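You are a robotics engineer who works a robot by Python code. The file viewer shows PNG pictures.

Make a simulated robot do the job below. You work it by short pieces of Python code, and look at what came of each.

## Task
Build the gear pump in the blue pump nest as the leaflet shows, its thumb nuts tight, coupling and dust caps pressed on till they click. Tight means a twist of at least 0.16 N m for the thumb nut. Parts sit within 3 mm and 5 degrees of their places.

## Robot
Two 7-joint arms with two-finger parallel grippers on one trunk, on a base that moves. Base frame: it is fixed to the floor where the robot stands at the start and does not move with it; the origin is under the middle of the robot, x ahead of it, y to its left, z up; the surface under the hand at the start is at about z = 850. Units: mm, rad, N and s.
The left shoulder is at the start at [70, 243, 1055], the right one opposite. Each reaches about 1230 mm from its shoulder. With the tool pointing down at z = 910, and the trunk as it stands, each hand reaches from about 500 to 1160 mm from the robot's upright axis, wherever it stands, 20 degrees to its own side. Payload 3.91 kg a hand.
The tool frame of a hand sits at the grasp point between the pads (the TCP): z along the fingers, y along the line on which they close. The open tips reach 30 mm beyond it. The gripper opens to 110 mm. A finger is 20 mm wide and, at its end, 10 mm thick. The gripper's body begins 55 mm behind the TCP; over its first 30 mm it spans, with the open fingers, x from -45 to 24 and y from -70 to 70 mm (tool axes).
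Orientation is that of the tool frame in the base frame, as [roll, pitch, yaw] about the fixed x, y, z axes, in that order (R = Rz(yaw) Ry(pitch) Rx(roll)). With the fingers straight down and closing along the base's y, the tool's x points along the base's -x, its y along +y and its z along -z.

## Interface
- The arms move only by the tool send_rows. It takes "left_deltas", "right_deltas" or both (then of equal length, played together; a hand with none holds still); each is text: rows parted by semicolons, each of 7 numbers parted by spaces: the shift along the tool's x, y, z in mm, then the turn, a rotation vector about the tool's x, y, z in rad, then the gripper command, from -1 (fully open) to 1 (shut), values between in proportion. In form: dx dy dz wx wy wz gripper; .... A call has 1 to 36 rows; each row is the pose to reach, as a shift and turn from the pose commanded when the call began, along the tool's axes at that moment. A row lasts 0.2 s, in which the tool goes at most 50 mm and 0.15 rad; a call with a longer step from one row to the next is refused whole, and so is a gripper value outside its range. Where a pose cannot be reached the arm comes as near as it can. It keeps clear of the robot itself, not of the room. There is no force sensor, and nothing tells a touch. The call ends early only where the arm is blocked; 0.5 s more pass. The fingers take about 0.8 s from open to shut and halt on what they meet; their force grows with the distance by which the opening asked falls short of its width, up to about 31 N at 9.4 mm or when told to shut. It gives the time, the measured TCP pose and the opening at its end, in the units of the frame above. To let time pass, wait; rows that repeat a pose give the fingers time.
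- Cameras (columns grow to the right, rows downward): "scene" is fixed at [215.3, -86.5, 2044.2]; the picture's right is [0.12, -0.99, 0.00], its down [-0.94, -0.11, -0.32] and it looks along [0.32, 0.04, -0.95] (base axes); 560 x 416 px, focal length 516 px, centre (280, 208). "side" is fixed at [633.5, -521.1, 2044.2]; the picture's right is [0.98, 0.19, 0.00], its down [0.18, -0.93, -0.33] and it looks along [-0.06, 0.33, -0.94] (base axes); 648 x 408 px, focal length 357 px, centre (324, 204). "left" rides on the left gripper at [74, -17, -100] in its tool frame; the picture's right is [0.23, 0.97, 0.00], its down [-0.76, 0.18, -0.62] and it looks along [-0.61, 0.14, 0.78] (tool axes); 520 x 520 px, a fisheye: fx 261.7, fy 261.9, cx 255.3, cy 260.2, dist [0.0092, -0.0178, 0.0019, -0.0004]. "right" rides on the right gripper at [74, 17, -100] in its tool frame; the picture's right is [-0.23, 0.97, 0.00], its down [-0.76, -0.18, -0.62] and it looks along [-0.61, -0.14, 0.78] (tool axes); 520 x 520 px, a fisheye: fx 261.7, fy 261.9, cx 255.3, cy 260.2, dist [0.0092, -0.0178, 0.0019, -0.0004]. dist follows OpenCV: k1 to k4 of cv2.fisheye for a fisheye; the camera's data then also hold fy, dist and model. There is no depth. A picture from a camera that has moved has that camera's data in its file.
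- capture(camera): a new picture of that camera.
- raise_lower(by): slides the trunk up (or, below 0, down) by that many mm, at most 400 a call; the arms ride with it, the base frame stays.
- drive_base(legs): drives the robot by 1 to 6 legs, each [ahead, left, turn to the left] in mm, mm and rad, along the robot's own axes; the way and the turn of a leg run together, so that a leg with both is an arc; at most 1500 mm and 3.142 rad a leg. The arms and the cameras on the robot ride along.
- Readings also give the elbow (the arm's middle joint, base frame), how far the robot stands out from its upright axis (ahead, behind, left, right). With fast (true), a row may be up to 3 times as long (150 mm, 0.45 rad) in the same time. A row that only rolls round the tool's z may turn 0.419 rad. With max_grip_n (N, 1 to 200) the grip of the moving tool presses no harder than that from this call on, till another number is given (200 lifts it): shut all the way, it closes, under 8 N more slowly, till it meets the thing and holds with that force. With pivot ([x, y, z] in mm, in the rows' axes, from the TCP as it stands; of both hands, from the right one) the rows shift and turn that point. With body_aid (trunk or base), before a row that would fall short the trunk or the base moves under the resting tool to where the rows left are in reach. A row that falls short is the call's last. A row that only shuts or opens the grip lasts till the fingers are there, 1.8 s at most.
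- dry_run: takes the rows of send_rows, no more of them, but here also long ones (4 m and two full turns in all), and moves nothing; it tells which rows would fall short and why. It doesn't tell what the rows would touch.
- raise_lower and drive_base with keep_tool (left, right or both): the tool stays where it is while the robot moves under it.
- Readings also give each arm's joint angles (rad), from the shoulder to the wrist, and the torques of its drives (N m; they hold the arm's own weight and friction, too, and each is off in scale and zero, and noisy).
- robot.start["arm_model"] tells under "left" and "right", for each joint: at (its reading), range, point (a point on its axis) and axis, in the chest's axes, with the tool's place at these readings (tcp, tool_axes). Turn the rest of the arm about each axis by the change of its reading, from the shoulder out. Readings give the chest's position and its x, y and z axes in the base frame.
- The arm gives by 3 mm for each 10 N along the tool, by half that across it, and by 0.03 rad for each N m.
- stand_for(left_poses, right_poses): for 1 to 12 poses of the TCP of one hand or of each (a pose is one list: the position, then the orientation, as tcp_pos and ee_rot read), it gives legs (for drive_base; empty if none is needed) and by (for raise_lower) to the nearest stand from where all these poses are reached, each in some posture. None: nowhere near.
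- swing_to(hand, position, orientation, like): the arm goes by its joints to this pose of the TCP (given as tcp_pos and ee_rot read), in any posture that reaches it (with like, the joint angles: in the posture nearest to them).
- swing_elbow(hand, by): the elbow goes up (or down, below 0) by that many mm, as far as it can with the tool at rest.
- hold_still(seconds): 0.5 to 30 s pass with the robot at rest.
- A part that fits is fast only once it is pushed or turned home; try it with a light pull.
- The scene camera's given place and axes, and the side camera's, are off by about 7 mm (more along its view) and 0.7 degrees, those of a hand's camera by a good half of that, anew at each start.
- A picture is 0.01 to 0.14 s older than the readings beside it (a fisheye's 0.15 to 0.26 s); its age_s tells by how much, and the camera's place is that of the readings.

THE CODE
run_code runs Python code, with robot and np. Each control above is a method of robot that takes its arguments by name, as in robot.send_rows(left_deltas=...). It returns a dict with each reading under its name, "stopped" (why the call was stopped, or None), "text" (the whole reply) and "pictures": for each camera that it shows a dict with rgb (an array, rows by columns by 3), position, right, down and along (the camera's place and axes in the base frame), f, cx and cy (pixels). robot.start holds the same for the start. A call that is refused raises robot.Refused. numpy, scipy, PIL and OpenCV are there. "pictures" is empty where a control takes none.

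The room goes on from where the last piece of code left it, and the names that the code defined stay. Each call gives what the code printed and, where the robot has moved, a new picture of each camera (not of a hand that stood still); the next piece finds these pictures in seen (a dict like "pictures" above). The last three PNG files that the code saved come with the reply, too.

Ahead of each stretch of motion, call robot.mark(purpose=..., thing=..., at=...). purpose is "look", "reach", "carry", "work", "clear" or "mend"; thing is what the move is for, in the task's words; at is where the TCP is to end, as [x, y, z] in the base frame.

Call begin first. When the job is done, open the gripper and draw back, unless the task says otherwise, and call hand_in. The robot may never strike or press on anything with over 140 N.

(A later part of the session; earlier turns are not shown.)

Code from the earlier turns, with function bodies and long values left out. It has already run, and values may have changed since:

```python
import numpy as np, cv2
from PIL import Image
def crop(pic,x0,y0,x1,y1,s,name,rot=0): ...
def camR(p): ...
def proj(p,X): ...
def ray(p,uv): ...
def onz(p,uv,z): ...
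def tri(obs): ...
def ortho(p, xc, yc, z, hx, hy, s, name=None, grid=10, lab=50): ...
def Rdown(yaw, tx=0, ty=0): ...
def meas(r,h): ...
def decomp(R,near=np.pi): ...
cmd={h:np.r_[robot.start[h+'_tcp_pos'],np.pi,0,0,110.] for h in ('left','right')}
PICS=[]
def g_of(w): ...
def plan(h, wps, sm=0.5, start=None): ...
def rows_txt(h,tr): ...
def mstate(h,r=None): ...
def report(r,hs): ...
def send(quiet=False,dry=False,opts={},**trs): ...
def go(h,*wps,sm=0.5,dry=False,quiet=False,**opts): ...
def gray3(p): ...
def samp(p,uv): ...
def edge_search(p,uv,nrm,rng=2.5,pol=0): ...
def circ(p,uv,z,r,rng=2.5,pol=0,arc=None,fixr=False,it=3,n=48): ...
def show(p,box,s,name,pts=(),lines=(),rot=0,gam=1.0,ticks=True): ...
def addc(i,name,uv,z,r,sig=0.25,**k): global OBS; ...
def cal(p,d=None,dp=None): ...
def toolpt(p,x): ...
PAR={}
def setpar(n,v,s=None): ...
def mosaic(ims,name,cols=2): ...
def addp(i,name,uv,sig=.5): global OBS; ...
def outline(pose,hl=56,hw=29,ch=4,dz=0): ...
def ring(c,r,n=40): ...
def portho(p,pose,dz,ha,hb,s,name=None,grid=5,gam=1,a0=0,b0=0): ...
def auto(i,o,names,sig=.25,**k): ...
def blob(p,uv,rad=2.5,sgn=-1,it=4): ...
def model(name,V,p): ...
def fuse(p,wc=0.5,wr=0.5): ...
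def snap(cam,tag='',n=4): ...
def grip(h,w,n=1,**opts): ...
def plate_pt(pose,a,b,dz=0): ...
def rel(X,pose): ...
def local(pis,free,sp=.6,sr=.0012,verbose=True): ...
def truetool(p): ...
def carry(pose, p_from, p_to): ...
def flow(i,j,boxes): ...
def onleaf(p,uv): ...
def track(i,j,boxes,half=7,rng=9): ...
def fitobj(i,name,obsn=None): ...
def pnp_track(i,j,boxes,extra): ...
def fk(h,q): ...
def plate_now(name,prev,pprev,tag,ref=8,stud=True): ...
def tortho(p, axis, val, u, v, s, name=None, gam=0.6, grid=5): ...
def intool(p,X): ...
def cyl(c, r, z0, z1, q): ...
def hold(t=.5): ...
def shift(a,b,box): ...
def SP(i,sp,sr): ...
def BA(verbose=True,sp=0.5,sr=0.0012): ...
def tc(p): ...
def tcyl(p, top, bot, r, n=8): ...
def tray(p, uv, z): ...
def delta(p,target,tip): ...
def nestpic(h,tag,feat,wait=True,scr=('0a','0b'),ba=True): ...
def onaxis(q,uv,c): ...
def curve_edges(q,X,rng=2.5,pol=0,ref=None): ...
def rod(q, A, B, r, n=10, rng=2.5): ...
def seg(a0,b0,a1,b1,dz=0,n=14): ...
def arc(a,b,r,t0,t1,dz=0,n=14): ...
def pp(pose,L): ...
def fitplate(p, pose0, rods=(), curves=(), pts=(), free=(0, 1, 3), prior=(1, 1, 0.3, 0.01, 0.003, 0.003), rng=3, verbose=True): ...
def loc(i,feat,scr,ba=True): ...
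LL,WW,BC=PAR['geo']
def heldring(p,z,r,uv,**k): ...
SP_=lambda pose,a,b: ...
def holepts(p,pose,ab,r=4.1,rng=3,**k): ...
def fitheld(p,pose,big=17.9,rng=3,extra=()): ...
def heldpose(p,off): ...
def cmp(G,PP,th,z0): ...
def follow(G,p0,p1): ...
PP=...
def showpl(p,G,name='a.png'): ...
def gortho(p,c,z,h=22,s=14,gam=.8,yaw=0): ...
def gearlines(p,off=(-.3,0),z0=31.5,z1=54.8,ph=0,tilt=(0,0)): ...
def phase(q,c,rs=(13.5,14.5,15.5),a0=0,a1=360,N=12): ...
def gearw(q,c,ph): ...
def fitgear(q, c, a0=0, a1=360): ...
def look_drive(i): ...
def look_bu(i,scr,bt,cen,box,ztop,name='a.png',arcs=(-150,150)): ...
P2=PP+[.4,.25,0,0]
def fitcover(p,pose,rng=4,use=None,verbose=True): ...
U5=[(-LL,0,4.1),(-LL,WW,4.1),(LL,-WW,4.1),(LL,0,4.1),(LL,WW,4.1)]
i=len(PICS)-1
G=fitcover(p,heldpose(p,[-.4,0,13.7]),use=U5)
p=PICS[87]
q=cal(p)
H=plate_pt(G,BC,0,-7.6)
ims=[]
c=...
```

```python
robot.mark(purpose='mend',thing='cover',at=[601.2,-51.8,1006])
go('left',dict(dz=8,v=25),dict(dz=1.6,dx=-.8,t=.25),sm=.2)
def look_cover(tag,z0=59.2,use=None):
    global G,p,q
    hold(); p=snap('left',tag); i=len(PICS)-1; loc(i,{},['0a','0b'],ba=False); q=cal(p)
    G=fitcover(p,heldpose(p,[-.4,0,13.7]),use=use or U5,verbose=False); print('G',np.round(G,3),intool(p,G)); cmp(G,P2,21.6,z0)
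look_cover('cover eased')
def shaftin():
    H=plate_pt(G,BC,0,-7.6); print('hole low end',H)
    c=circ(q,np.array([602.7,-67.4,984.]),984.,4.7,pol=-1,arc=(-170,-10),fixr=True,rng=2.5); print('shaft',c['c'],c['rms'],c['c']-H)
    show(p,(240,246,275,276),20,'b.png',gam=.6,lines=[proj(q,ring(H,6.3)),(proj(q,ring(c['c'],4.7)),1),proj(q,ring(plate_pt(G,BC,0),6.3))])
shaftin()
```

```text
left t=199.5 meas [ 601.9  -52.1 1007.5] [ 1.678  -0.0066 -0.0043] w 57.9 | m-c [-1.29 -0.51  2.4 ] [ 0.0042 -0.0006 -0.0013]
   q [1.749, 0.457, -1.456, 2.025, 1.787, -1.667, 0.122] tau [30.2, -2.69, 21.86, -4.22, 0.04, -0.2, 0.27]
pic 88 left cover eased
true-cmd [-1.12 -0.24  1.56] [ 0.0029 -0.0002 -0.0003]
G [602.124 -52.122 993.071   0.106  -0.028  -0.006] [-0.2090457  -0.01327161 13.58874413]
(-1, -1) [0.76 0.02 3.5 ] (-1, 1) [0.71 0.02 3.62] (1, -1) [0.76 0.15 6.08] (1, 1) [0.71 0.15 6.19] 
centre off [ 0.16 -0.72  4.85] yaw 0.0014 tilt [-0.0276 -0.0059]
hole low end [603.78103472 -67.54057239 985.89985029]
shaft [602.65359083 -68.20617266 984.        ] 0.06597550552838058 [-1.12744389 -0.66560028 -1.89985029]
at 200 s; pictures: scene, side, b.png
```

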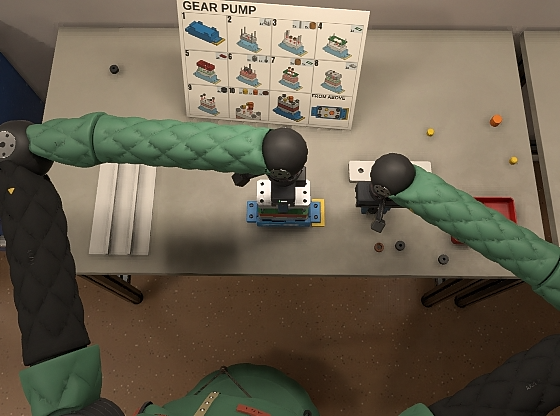

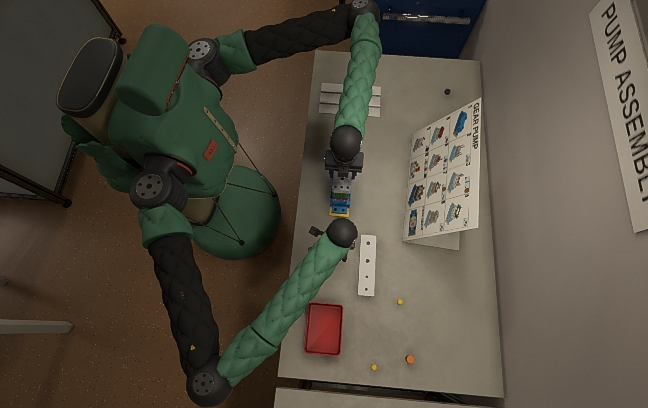

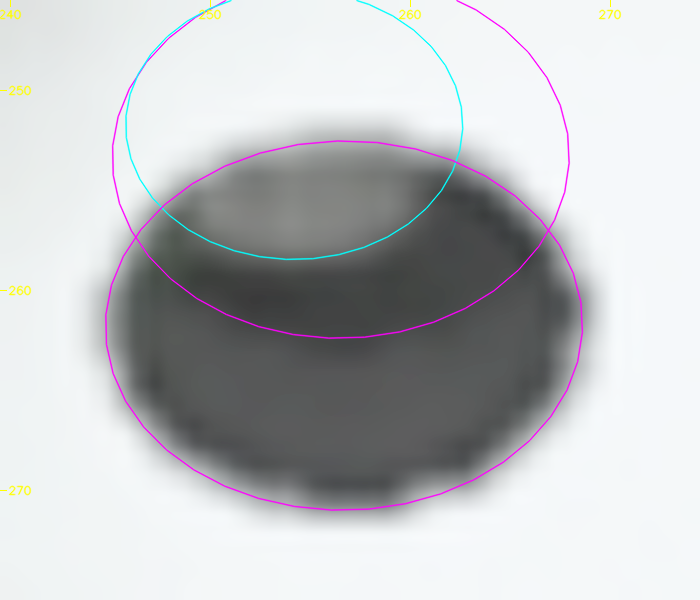

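```python
go('left',dict(dx=-.8,dy=-.7,dtx=.023,t=.4),sm=.2)
look_cover('cover centred'); shaftin()
```

```text
left t=200.8 meas [ 602.9  -53.6 1007.2] [1.677  0.0129 0.002 ] w 57.9 | m-c [ 0.51 -1.31  2.1 ] [ 0.0032 -0.0041  0.005 ]
   q [1.754, 0.45, -1.459, 2.019, 1.794, -1.681, 0.126] tau [30.06, -2.57, 21.59, -3.77, -0.1, 0.02, 0.29]
pic 89 left cover centred
true-cmd [-1.15 -0.25  1.89] [ 0.0031 -0.0031  0.0042]
G [601.232 -52.553 993.405   0.106  -0.008  -0.001] [-0.19498904 -0.01397387 13.58638206]
(-1, -1) [ 0.67 -0.97  4.81] (-1, 1) [ 0.61 -0.97  4.82] (1, -1) [ 0.67 -0.83  5.54] (1, 1) [ 0.61 -0.83  5.56] 
centre off [-0.83 -0.73  5.18] yaw 0.0016 tilt [-0.0079 -0.0013]
hole low end [602.85809675 -67.82209598 985.92690682]
shaft [602.8788458  -68.46480674 984.        ] 0.06644340744551025 [ 0.02074906 -0.64271076 -1.92690682]
at 201 s; pictures: scene, side, b.png
```

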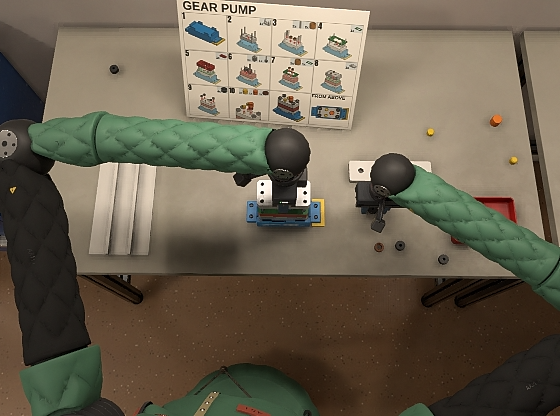

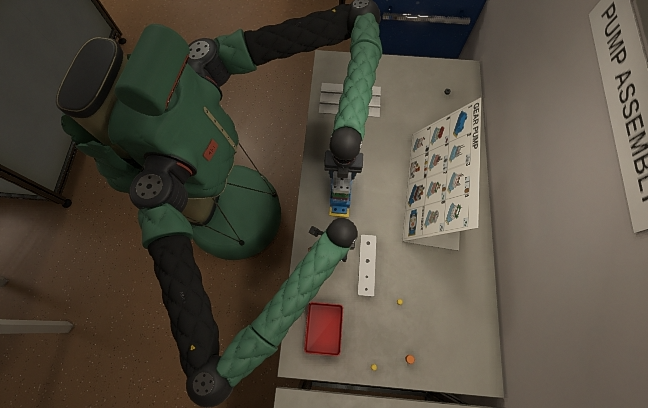

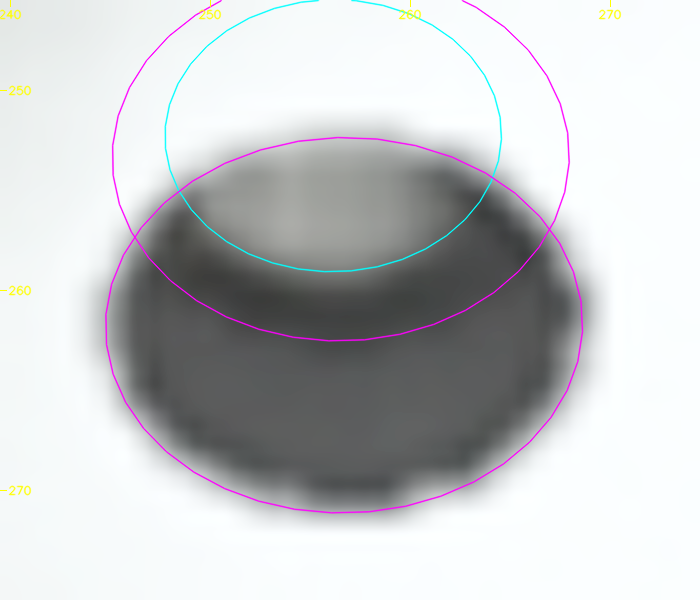

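```python
robot.mark(purpose='carry',thing='cover',at=[PP[0],PP[1],967])
go('left',dict(dx=.3,dz=-3.6,dtx=.003,v=9),sm=.2)
look_cover('shaft entered'); shaftin()
```

```text
left t=202.3 meas [ 601.   -51.7 1002. ] [ 1.6759  0.0268 -0.0058] w 57.9 | m-c [-1.69  0.59  0.5 ] [ 0.0021  0.0068 -0.0028]
   q [1.752, 0.449, -1.466, 2.023, 1.785, -1.684, 0.129] tau [30.46, -2.6, 21.15, -3.93, -0.07, -0.12, 0.31]
pic 90 left shaft entered
true-cmd [-1.61 -0.06  0.82] [ 0.0028  0.0062 -0.0022]
G [601.148 -52.189 988.741   0.106   0.005  -0.007] [-0.19425824 -0.01854983 13.58162786]
(-1, -1) [ 0.04 -0.84  0.54] (-1, 1) [-0.01 -0.84  0.85] (1, -1) [ 0.04 -0.73  0.19] (1, 1) [-0.01 -0.73  0.5 ] 
centre off [-0.78 -0.09  0.52] yaw 0.0013 tilt [ 0.0047 -0.0075]
hole low end [602.81583122 -67.36272383 981.082507  ]
shaft [602.71126289 -67.41257358 984.        ] 0.054108120830939244 [-0.10456833 -0.04984975  2.917493  ]
at 203 s; pictures: scene, left, side, b.png
```

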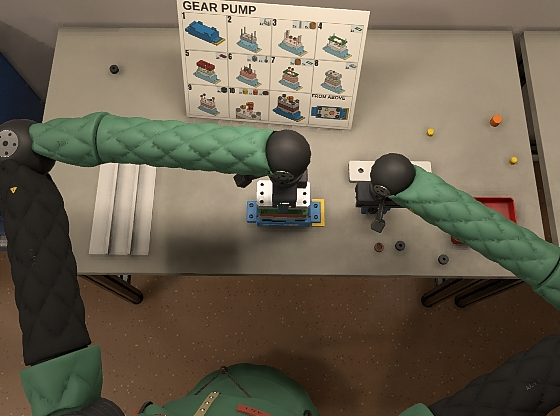

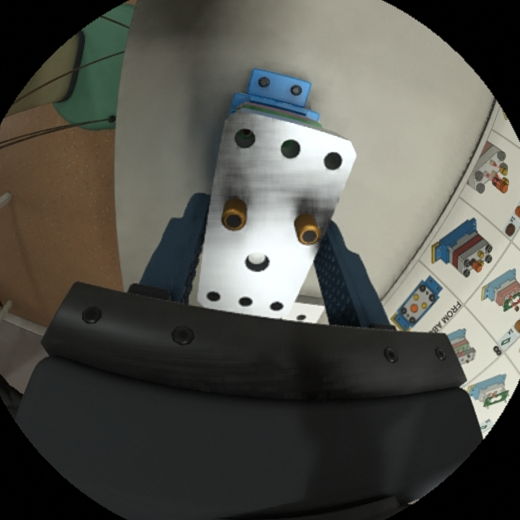

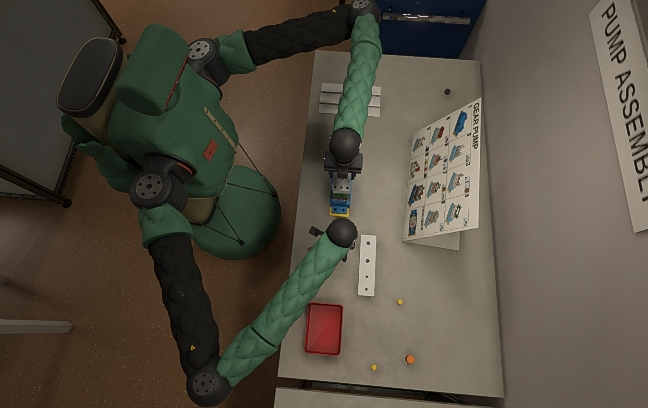

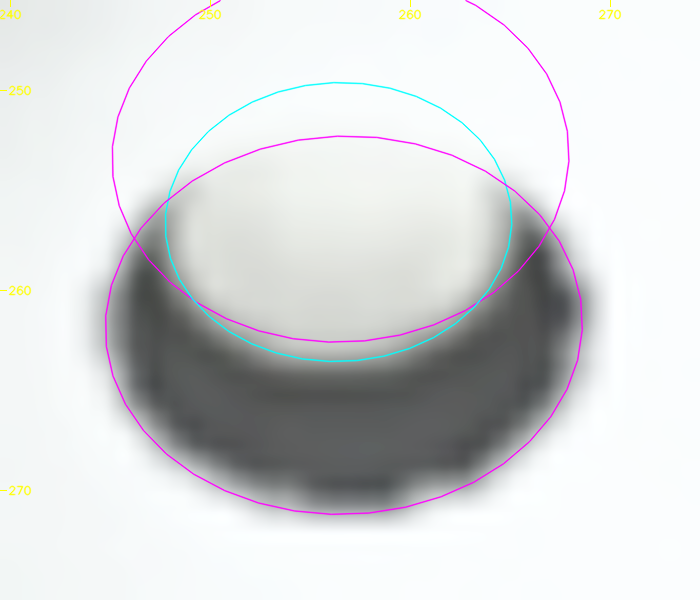

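```python
def free(h,lim=3.2): return (mstate(h)[2]-cmd[h][2])<lim
go('left',dict(dx=.5,dtx=-.002,dz=-.4,t=.15),dict(dz=-5,v=11),sm=.2)
if free('left'): go('left',dict(dz=-14.5,v=18),sm=.2)
U5b=[(-LL,0,4.1),(-LL,WW,4.1),(LL,-WW,4.1),(LL,0,4.1),(LL,WW,4.1)]
look_cover('cover above bushings',z0=37.0); showpl(p,G)
```

```text
left t=204.1 meas [602.3 -52.2 997.4] [ 1.6759  0.0268 -0.0058] w 57.9 | m-c [-0.89  0.09  1.3 ] [ 0.0021  0.0088 -0.0028]
   q [1.747, 0.449, -1.471, 2.025, 1.777, -1.681, 0.129] tau [30.68, -2.81, 21.63, -3.71, -0.14, -0.06, 0.22]
left t=205.7 meas [601.8 -52.5 981.9] [ 1.6759  0.0268 -0.0058] w 57.9 | m-c [-1.39 -0.21  0.3 ] [ 0.0021  0.0088 -0.0028]
   q [1.742, 0.45, -1.492, 2.033, 1.763, -1.662, 0.133] tau [30.7, -2.48, 22.13, -4.13, -0.01, -0.24, 0.18]
pic 91 left cover above bushings
true-cmd [-2.14 -0.11  0.28] [ 0.0033  0.0068 -0.0022]
G [601.149 -52.263 968.241   0.106   0.003  -0.006] [-0.19603477  0.00480552 13.63866265]
(-1, -1) [ 0.15 -0.9   2.2 ] (-1, 1) [ 0.09 -0.9   2.45] (1, -1) [ 0.15 -0.74  1.98] (1, 1) [ 0.09 -0.74  2.24] 
centre off [-0.8  -0.2   2.22] yaw 0.0017 tilt [ 0.003  -0.0064]
at 206 s; pictures: scene, left, side, a.png
```

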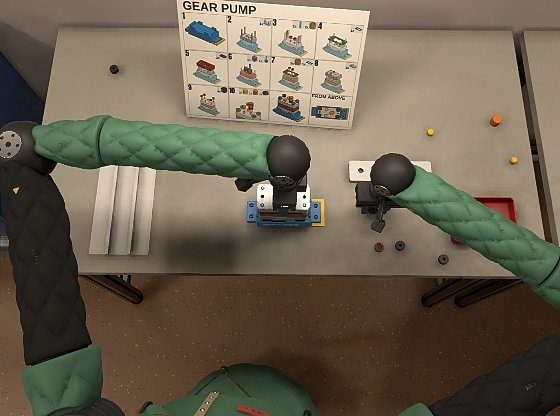

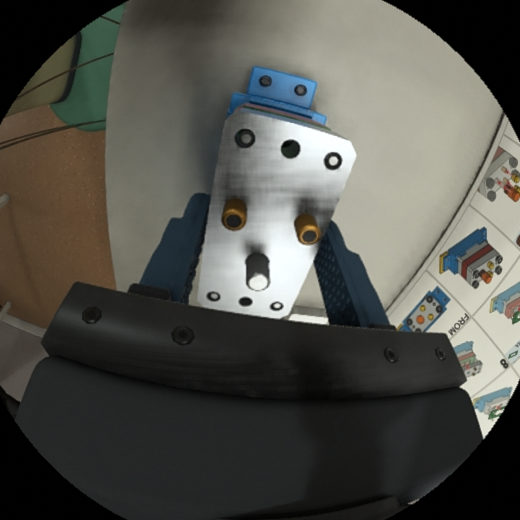

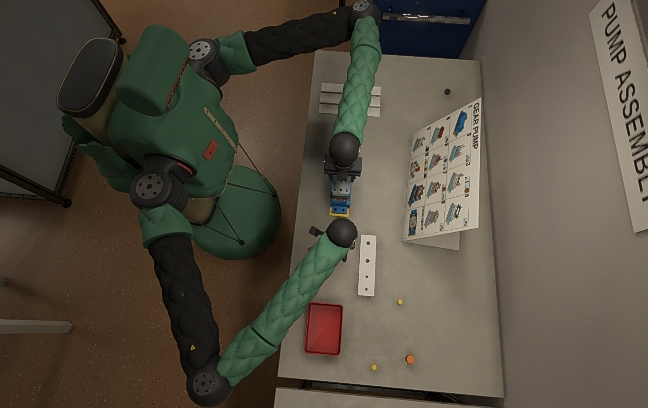

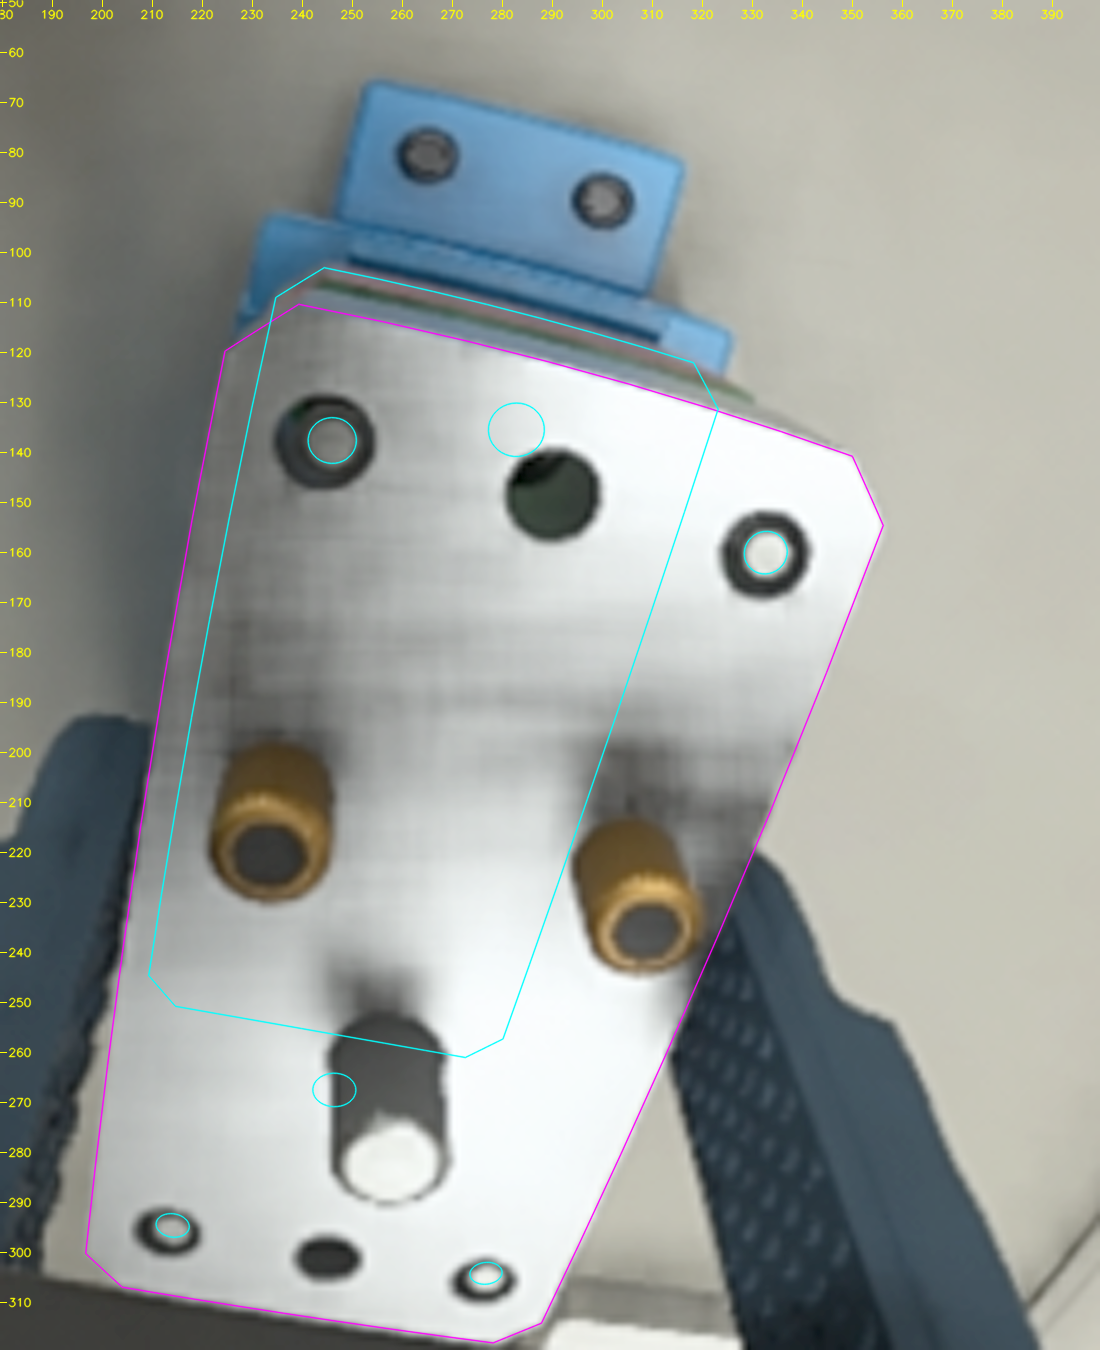

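```python
go('left',dict(dx=.8,dy=.2,dz=-.6,t=.2),dict(dz=-5,v=11),sm=.2)
if free('left'): go('left',dict(dz=-10.4,v=12),sm=.2)
look_cover('cover down',z0=23.8,use=[(-LL,0,4.1),(LL,0,4.1),(-LL,-WW,4.1),(-LL,WW,4.1),(LL,WW,4.1),(LL,-WW,4.1)][:2]+[(-LL,WW,4.1),(LL,WW,4.1),(LL,-WW,4.1)]); showpl(p,G)
print('held',heldpose(p,[-.2,0,13.62]))
```

```text
left t=207.5 meas [600.9 -52.6 976.4] [ 1.6759  0.0268 -0.0058] w 57.9 | m-c [-3.09 -0.51  0.4 ] [ 0.0021  0.0088 -0.0028]
   q [1.735, 0.449, -1.497, 2.033, 1.754, -1.656, 0.133] tau [30.72, -2.76, 22.01, -2.93, -0.15, -0.03, 0.16]
left t=209.0 meas [602.9 -51.8 967. ] [ 1.6779  0.0226 -0.0042] w 57.9 | m-c [-1.09  0.29  1.4 ] [ 0.0041  0.0046 -0.0012]
   q [1.724, 0.45, -1.503, 2.037, 1.742, -1.651, 0.133] tau [29.52, -3.59, 20.01, -3.03, -0.02, -0.32, 0.23]
pic 92 left cover down
true-cmd [-2.01 -0.71  2.24] [0.003  0.0049 0.0003]
G [602.024 -52.673 954.218   0.106  -0.001  -0.007] [-0.18420598 -0.01193215 13.62388402]
(-1, -1) [ 0.72 -0.06  1.21] (-1, 1) [ 0.67 -0.06  1.46] (1, -1) [0.72 0.06 1.33] (1, 1) [0.67 0.06 1.58] 
centre off [ 0.08 -0.69  1.4 ] yaw 0.0013 tilt [-0.0007 -0.0065]
held [602.03708951 -52.68789567 954.22206946   0.106035     0.02293948  -0.0026553 ]
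at 210 s; pictures: scene, left, side, a.png
```

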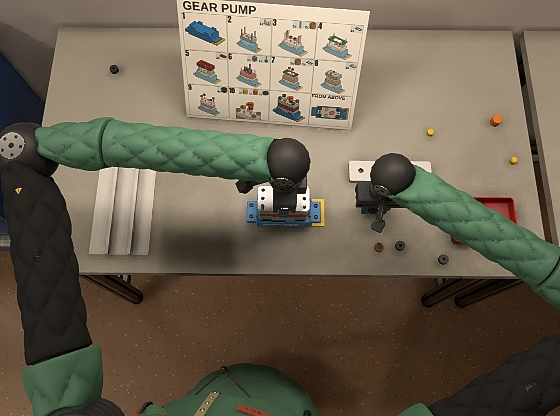

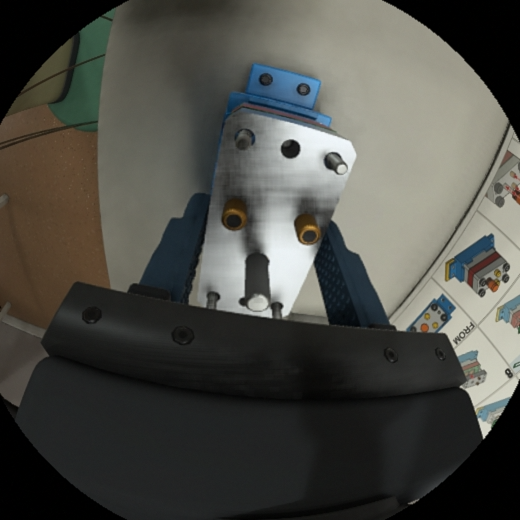

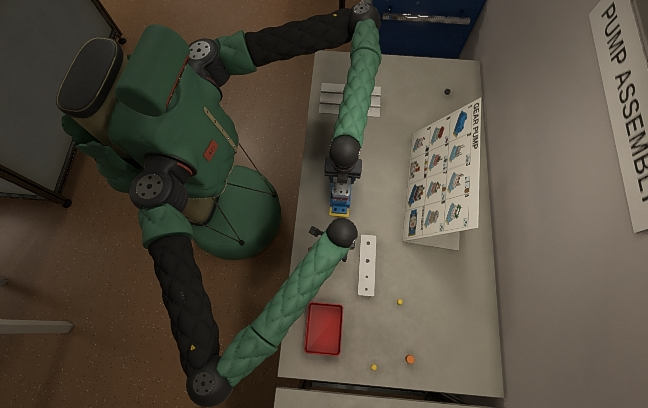

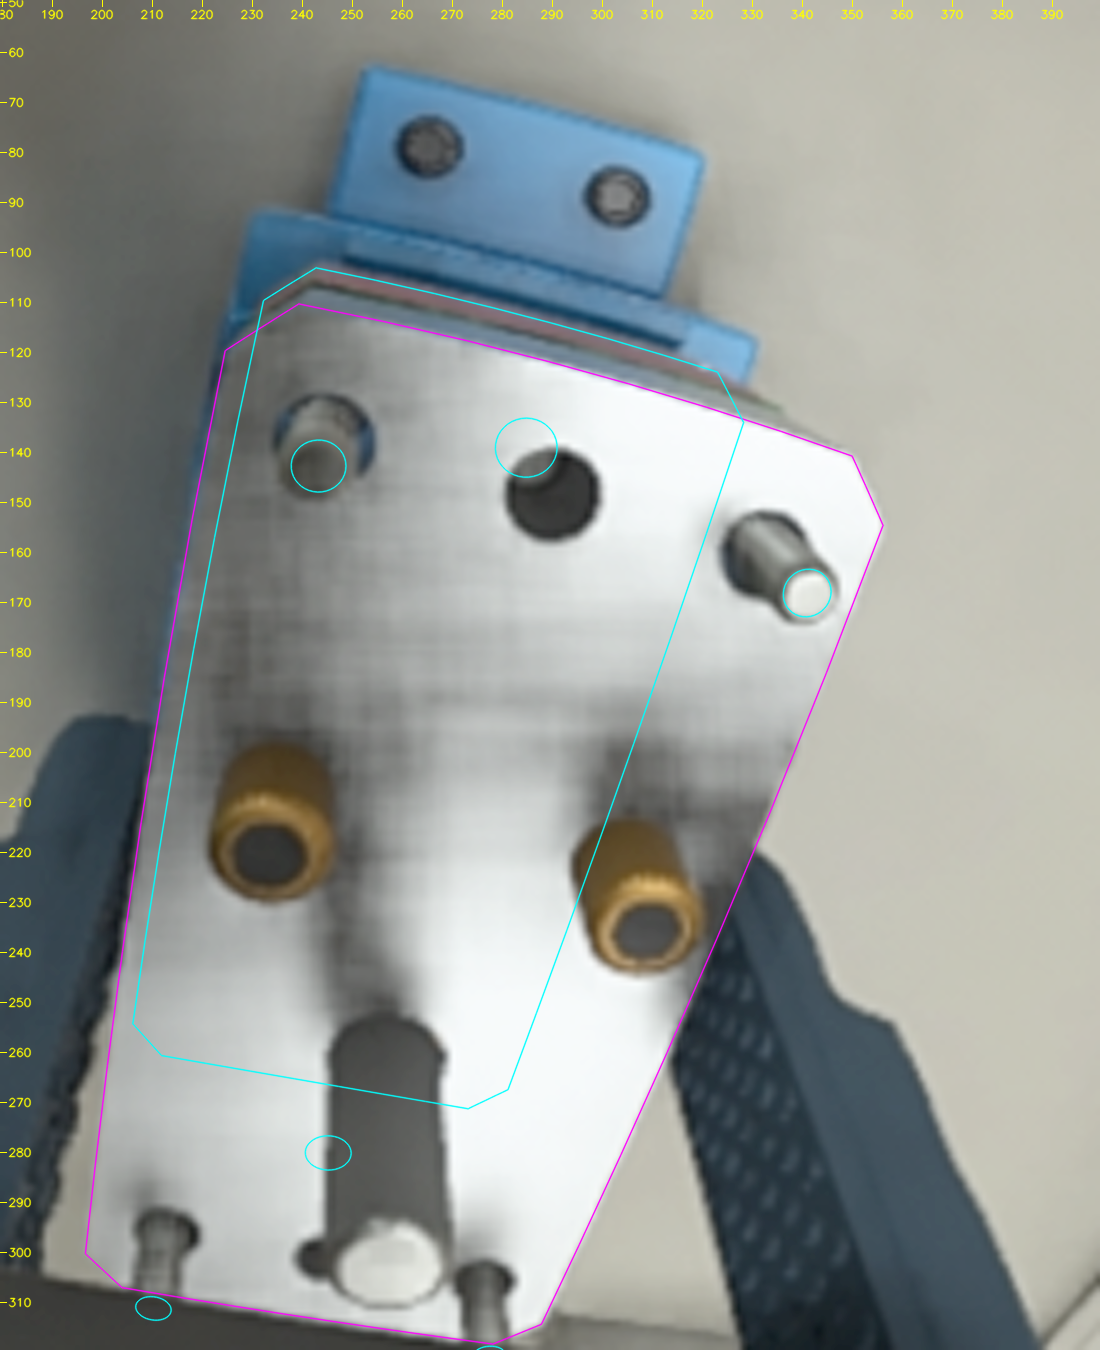

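```python
robot.mark(purpose='work',thing='cover',at=[602,-52.5,967])
go('left',dict(dz=-2.6,dy=.2,v=9),sm=.2)
U5c=[(-LL,0,4.1),(-LL,WW,4.1),(LL,WW,4.1),(LL,-WW,4.1)]
hold(); p=snap('left','cover pressed'); i=len(PICS)-1; loc(i,{},['0a','0b'],ba=False); q=cal(p)
print('held',np.round(heldpose(p,[-.2,0,13.62]),3))
print(shift(PICS[92],p,(240,65,325,105)), shift(PICS[92],p,(220,190,325,250)))
for b in (-1,1):
    X=SP_(P2,-1,b); c=circ(q,X,X[2],2.1,rng=2); print(np.round(c['c']-X,2),c['r'])
pr=snap('right','view of stack'); 
show(pr,(420,100,520,260),7,'a.png',gam=.7)
```

```text
left t=210.2 meas [603.1 -51.9 966.8] [1.676  0.023  0.0008] w 57.9 | m-c [-0.89 -0.01  3.8 ] [0.0022 0.005  0.0038]
   q [1.723, 0.45, -1.501, 2.033, 1.745, -1.651, 0.129] tau [27.68, -3.06, 17.49, -1.93, -0.53, -0.1, 0.31]
pic 93 left cover pressed
true-cmd [-1.83 -1.05  4.03] [0.0027 0.0056 0.005 ]
held [602.153 -52.819 953.412   0.106   0.024   0.002]
[0.49 0.13] [0.01 0.03]
[-0.64 -0.94  0.  ] 2.241670474391609
[-0.01 -0.48  0.  ] 2.3256413888019702
pic 94 right view of stack
at 211 s; pictures: scene, side, a.png
```

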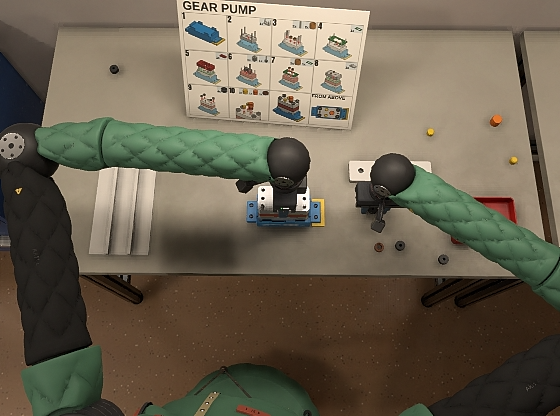

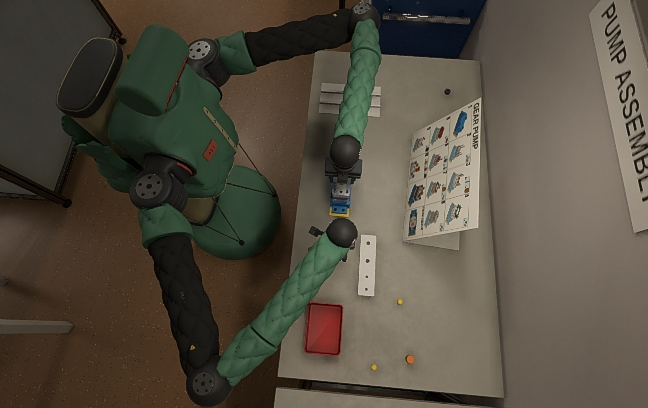

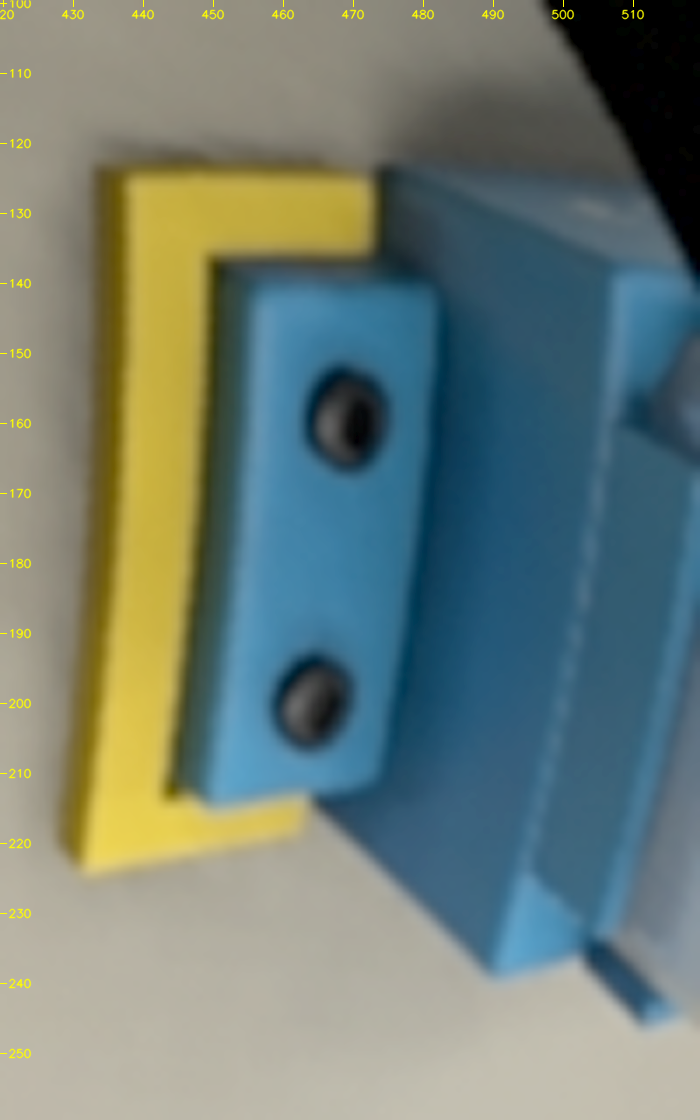

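```python
robot.mark(purpose='clear',thing='cover',at=[602,-52,1015])
q=cmd['left'].copy(); q[2]+=2.2; q[6]=72
r=cmd['right'].copy(); r[0]+=1.1; r[1]+=.85; r[5]-=.002; r[6]=31
send(left=np.array([q]),right=np.array([r]),quiet=True)
NL=PAR['nutL']; ST={k:SP_(P2+[-.2,-.3,0,0],*v) for k,v in dict(rn=(1,-1),rf=(1,1),ln=(-1,-1),lf=(-1,1)).items()}; print(ST)
robot.mark(purpose='reach',thing='thumb nuts',at=list(r[:3]))
r[6]=0; send(right=np.array([r,r]))
robot.mark(purpose='carry',thing='first thumb nut',at=[ST['rn'][0],ST['rn'][1],1000])
tL=plan('left',[dict(dz=14,v=70),dict(dz=38,v=140),dict(p=[640,60,1016],tx=0,ty=0),dict(p=[800,380,975],w=40),dict(p=[NL[0]+2,NL[1]+1,950]),dict(z=915,v=90)])
tR=plan('right',[dict(t=.4),dict(dz=15,v=60),dict(p=[622,-240,985],dyaw=.35,ty=0),dict(p=[595,-140,1018],yaw=np.pi+1.05),dict(p=[ST['rn'][0]+1.8,ST['rn'][1]-.4,1016],v=100),dict(z=1003.5,v=40)])
send(left=tL,right=tR)
hold(); p=snap('right','nut1 over stud'); pl=snap('left','nutL hover')
show(p,(150,90,370,310),5,'a.png',gam=.7)
```

```text
{'rn': array([ 587.27448135, -100.0376786 ,  966.65717876]), 'rf': array([626.07300839, -95.97704493, 966.65717876]), 'ln': array([577.70565107,  -8.60945576, 966.65717876]), 'lf': array([616.50417811,  -4.54882208, 966.65717876])}
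right t=213.0 meas [ 635.  -264.9  883.4] [ 3.2472 -0.0034 -0.0024] w 20.7 | m-c [-0.87 -0.44  2.04] [ 0.0006 -0.0034 -0.0024]
   q [1.606, 1.049, -1.543, 2.164, -1.536, 1.607, -2.131] tau [29.71, -0.72, 15.51, -1.9, -0.25, 0.03, 0.43]
left t=218.4 meas [941.1 434.1 915.8] [ 1.671   0.004  -0.0002] w 39.9 | m-c [-2.94 -1.17  0.8 ] [-0.0028  0.004  -0.0002]
   q [1.616, 0.822, -1.518, 1.269, 1.567, -1.655, -1.023] tau [33.27, -3.07, 20.17, 0.7, 0.03, -0.1, 0.25]
right t=218.4 meas [ 587.5 -101.3 1006.4] [4.1892 0.0012 0.    ] w 20.6 | m-c [-1.57 -0.86  2.9 ] [-0.0024  0.0012  0.    ]
   q [1.731, 0.757, -1.426, 2.185, -1.333, 1.707, -2.738] tau [35.53, -2.36, 15.29, -4.97, -0.46, -0.03, 0.61]
pic 95 right nut1 over stud
pic 96 left nutL hover
at 219 s; pictures: scene, right, left, side, a.png
```

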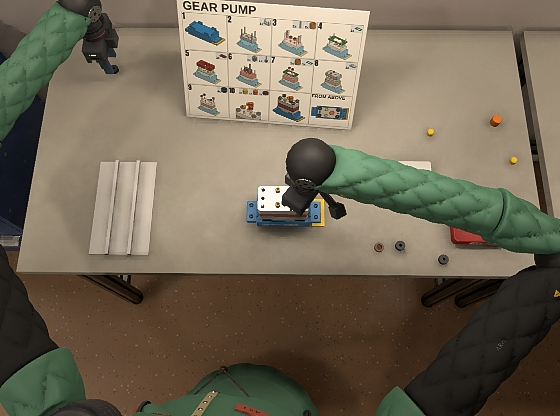

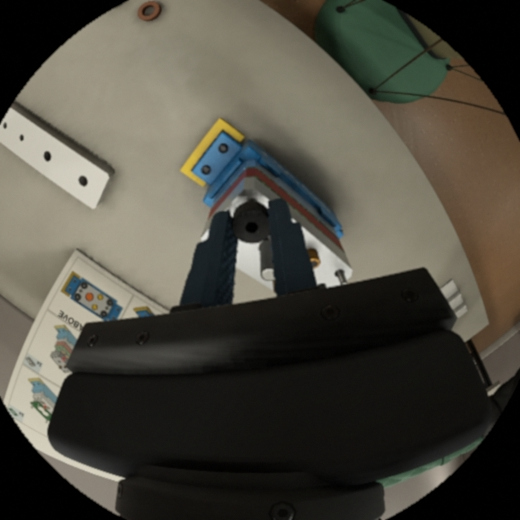

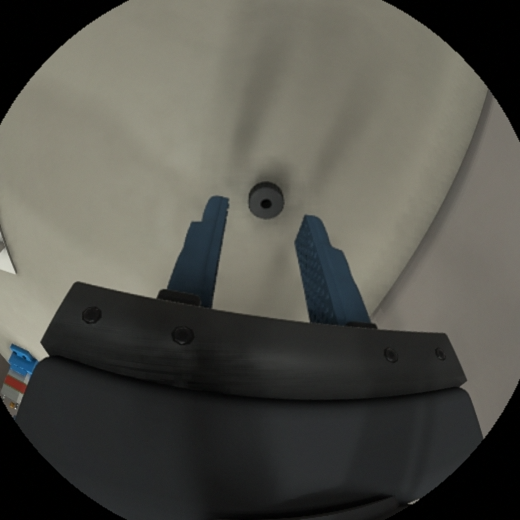

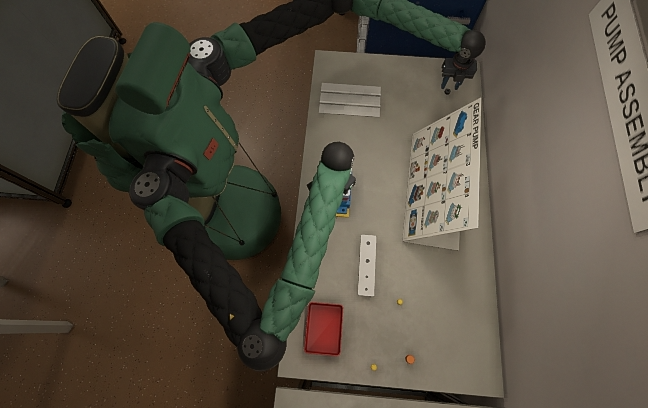

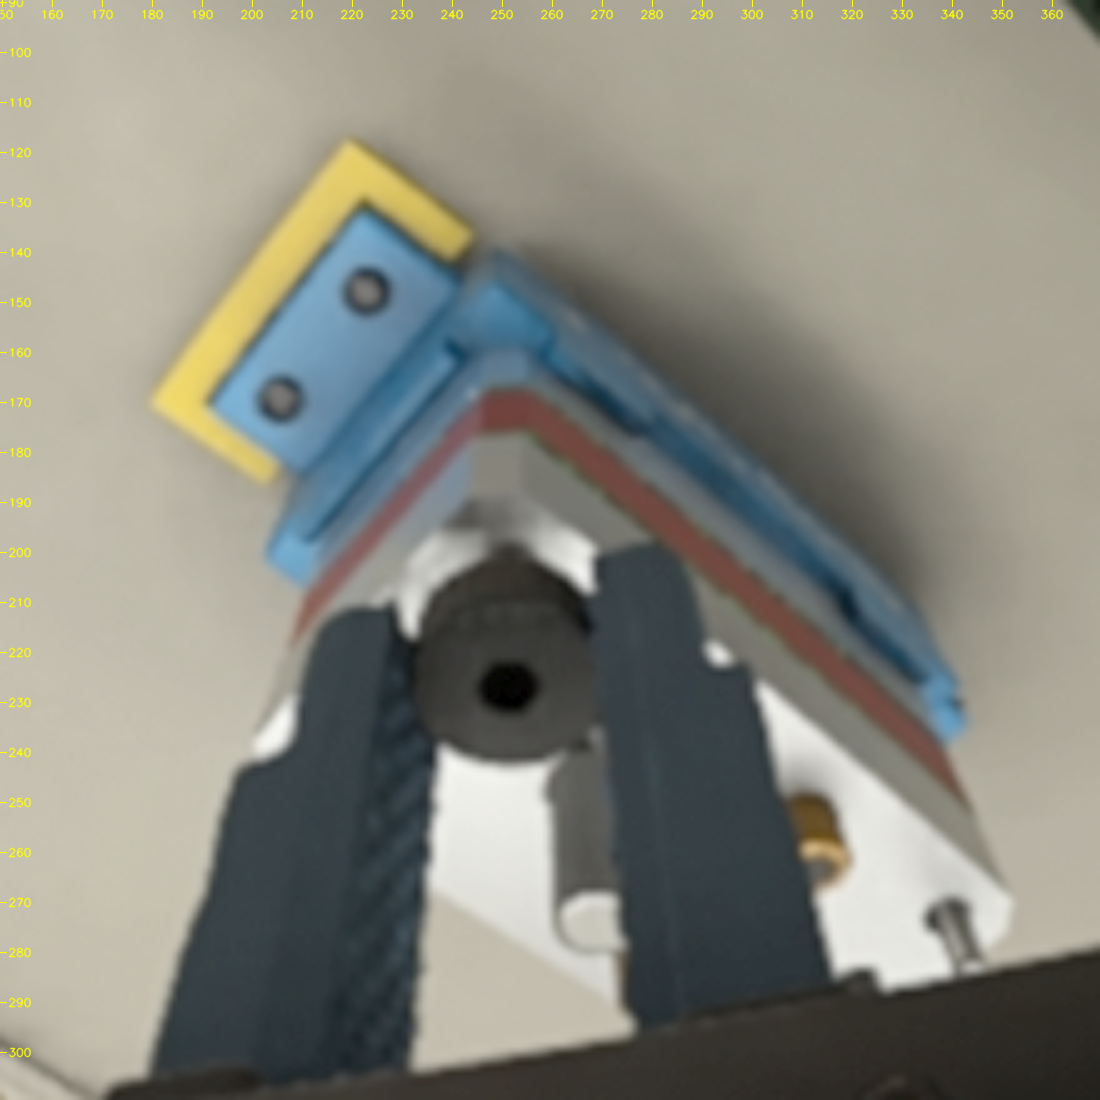

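```python
p=PICS[95]; loc(95,{},['1a','1b'],ba=False); q=cal(p)
CV=np.array([602.1,-52.7,953.4,.106,0,0])
print(heldring(p,21.3,3.2,(251.4,226.8),pol=1,rng=2), heldring(p,21.3,11,(251.4,226.8),pol=1,rng=2.5,arc=(20,110)))
CV2=fitplate(p,CV,curves=[(seg(-48,-29,2,-29),0,(0,0,0)),(seg(57,-22,57,-12,n=5),0,(0,0,0)),(seg(57,14,57,23,n=5),0,(0,0,0)),(seg(-15,29,8,29,n=6),0,(0,0,0)),(seg(-57,-23,-57,-17,n=4),0,(0,0,0))],free=(0,1,3),prior=(1,1,.3,.005,.003,.003))
uv,nn,ok,off,wd=rod(q,np.r_[ST['ln'][:2],955],np.r_[ST['ln'][:2],963],3); print(np.round(off,2),np.round(wd,2),nn[0])
nt=np.array([0,0,21.3])
L=[(proj(q,outline(CV,57,29,5)),1),(proj(q,ring(plate_pt(CV,LL,-WW),4.1)),1),(proj(q,ring(plate_pt(CV,-LL,-WW),4.1)),1)]+[(l,2) for k in ('rn','ln') for l in cyl(ST[k],3,953.4,966.6,q)]+tcyl(p,nt,nt+[0,0,10],11)+tcyl(p,nt,nt+[0,0,14.7],3.2)[2:]+[(l,3) for l in cyl([603,-67.6],5.8,953.4,984,q)]
show(p,(195,175,360,295),8,'a.png',lines=L,gam=.6)
show(p,(225,180,280,250),14,'b.png',gam=.5)
```

```text
true-cmd [-1.28 -0.24  2.29] [-0.0021  0.0013  0.0026]
(array([ 0.23967488, -0.30845422, 21.29959047]), np.float64(3.3245812739067553), 0.04144552838476661) (array([ 1.54738978, -0.01124714, 21.30070014]), np.float64(11.679890452965898), 0.0433500611362625)
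pose [602.831 -52.621 953.4     0.107   0.      0.   ] +- [0.156 0.181 0.004] [('c0', 14, -0.11), ('c1', 5, -0.31), ('c2', 5, -0.15), ('c3', 6, -0.33), ('c4', 4, -0.49)]
[-0.92 -0.95 -0.7  -0.6  -0.56 -0.5  -0.49 -0.49 -0.46 -0.48] [ 0.93  0.59  0.15 -0.08 -0.22 -0.3  -0.29 -0.28 -0.37 -0.48] [ 0.93187022 -0.36279181]
at 219 s; pictures: a.png, b.png
```

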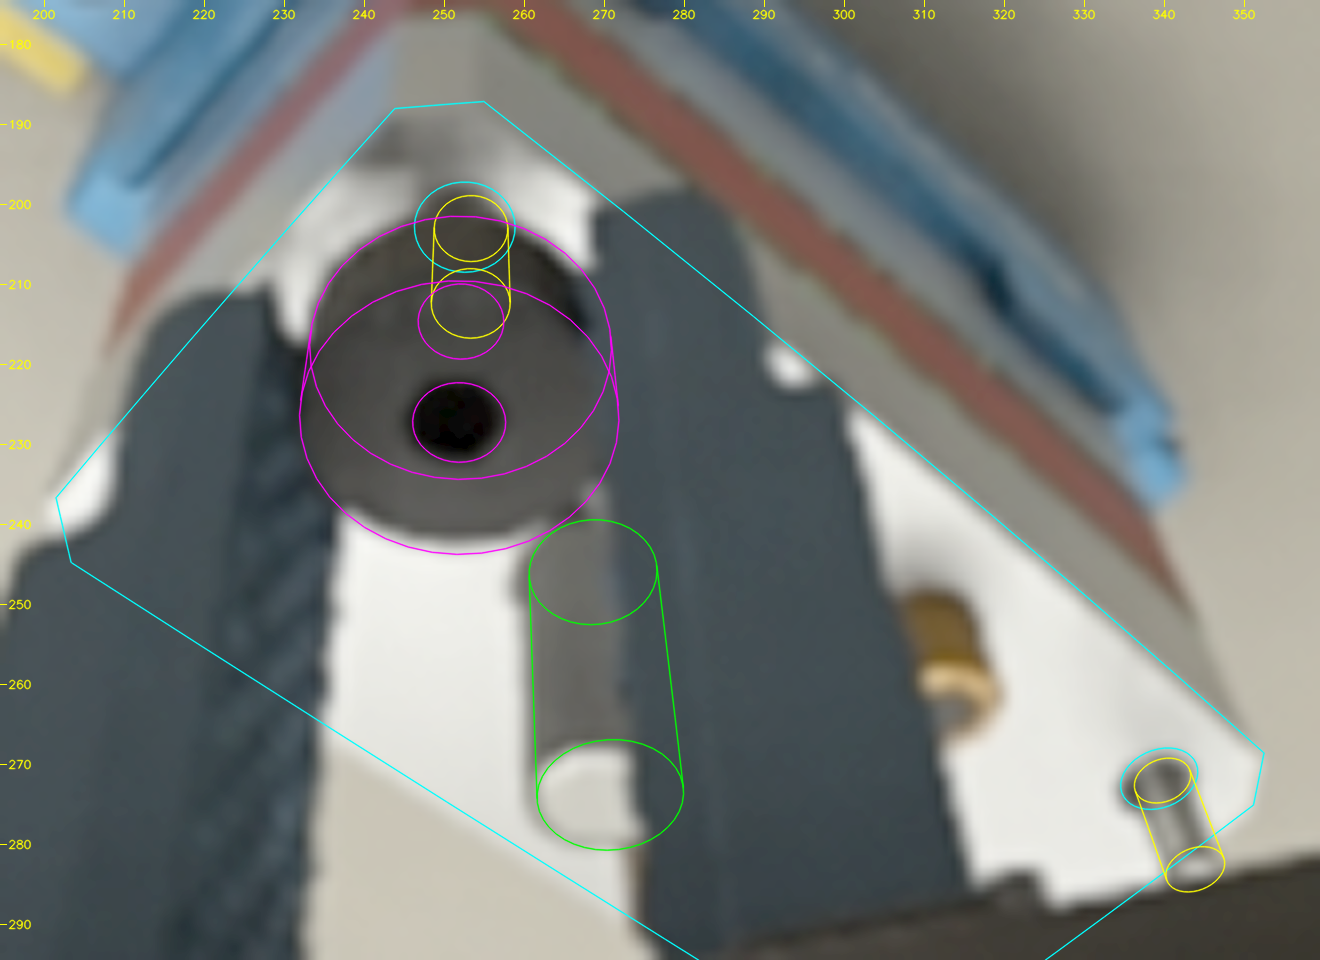

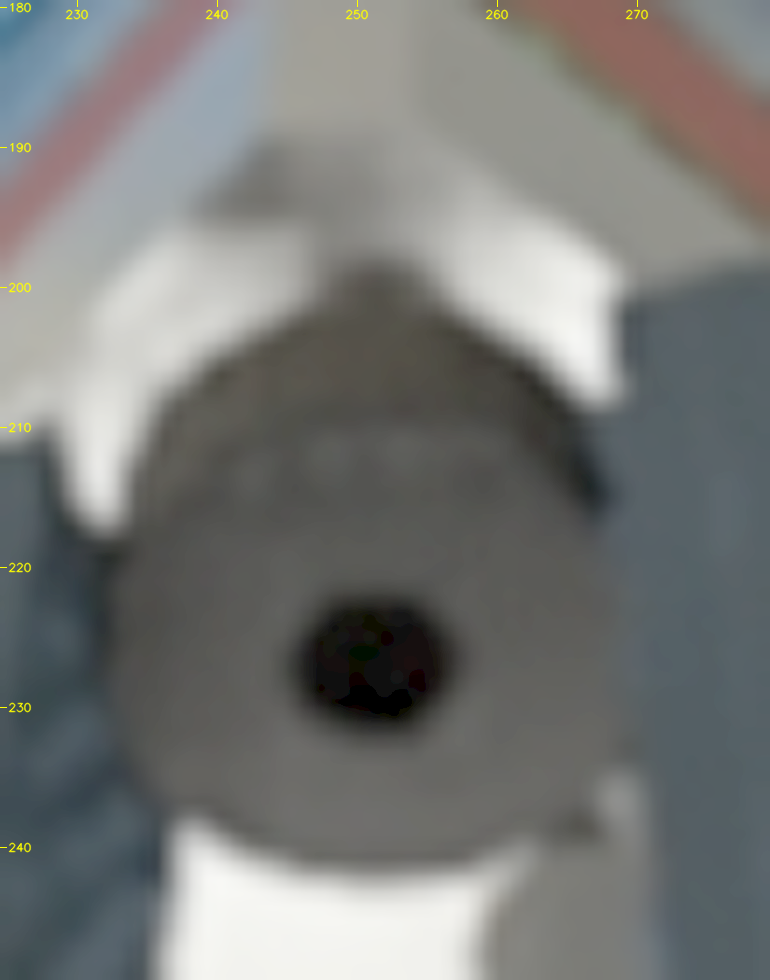

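```python
S=np.array([587.8,-100.2,966.6]); NT=np.array([.55,-.2,21.3])
d=delta(p,S,NT+[0,0,14.7]); print(d)
go('right',dict(dx=d[0],dy=d[1],dz=-.8,t=.2),dict(dz=d[2]+.8-3.5,v=9),sm=.2)
def look_nut(h,tag,scr,S,NT,draw=True):
    hold(); p=snap(h,tag); i=len(PICS)-1
    if scr: loc(i,{},scr,ba=False)
    else: tc(p)
    q=cal(p); t,R=truetool(p); top=t+R@NT
    uv=proj(q,top); hr=heldring(p,NT[2],3.2,uv,pol=1,rng=2.5)
    print('nut top',np.round(top,2),'off stud',np.round(top[:2]-S[:2],2),'hole in tool',np.round(hr[0],2),round(hr[1],2))
    if draw: show(p,(170,100,350,290),5,'a.png',gam=.55,lines=[(proj(q,outline(CV,57,29,5)),1)])
    return p
CV=CV2.copy()
p=look_nut('right','nut1 on stud',['1a','1b'],S,NT)
```

```text
[ 0.19739082  1.00753733 -3.19074677]
right t=220.2 meas [ 587.3  -98.6 1000.1] [4.1892 0.0008 0.0014] w 20.6 | m-c [-1.97  0.83  3.29] [-0.0024  0.0008  0.0014]
   q [1.726, 0.756, -1.429, 2.189, -1.342, 1.703, -2.733] tau [33.86, -1.8, 14.07, -4.6, -0.31, -0.28, 0.54]
pic 97 right nut1 on stud
true-cmd [-1.73  0.53  3.01] [-0.0018  0.0005  0.0022]
nut top [587.39 -99.46 978.52] off stud [-0.41  0.74] hole in tool [ 0.23 -0.32 21.3 ] 3.32
at 221 s; pictures: scene, right, side, a.png
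```

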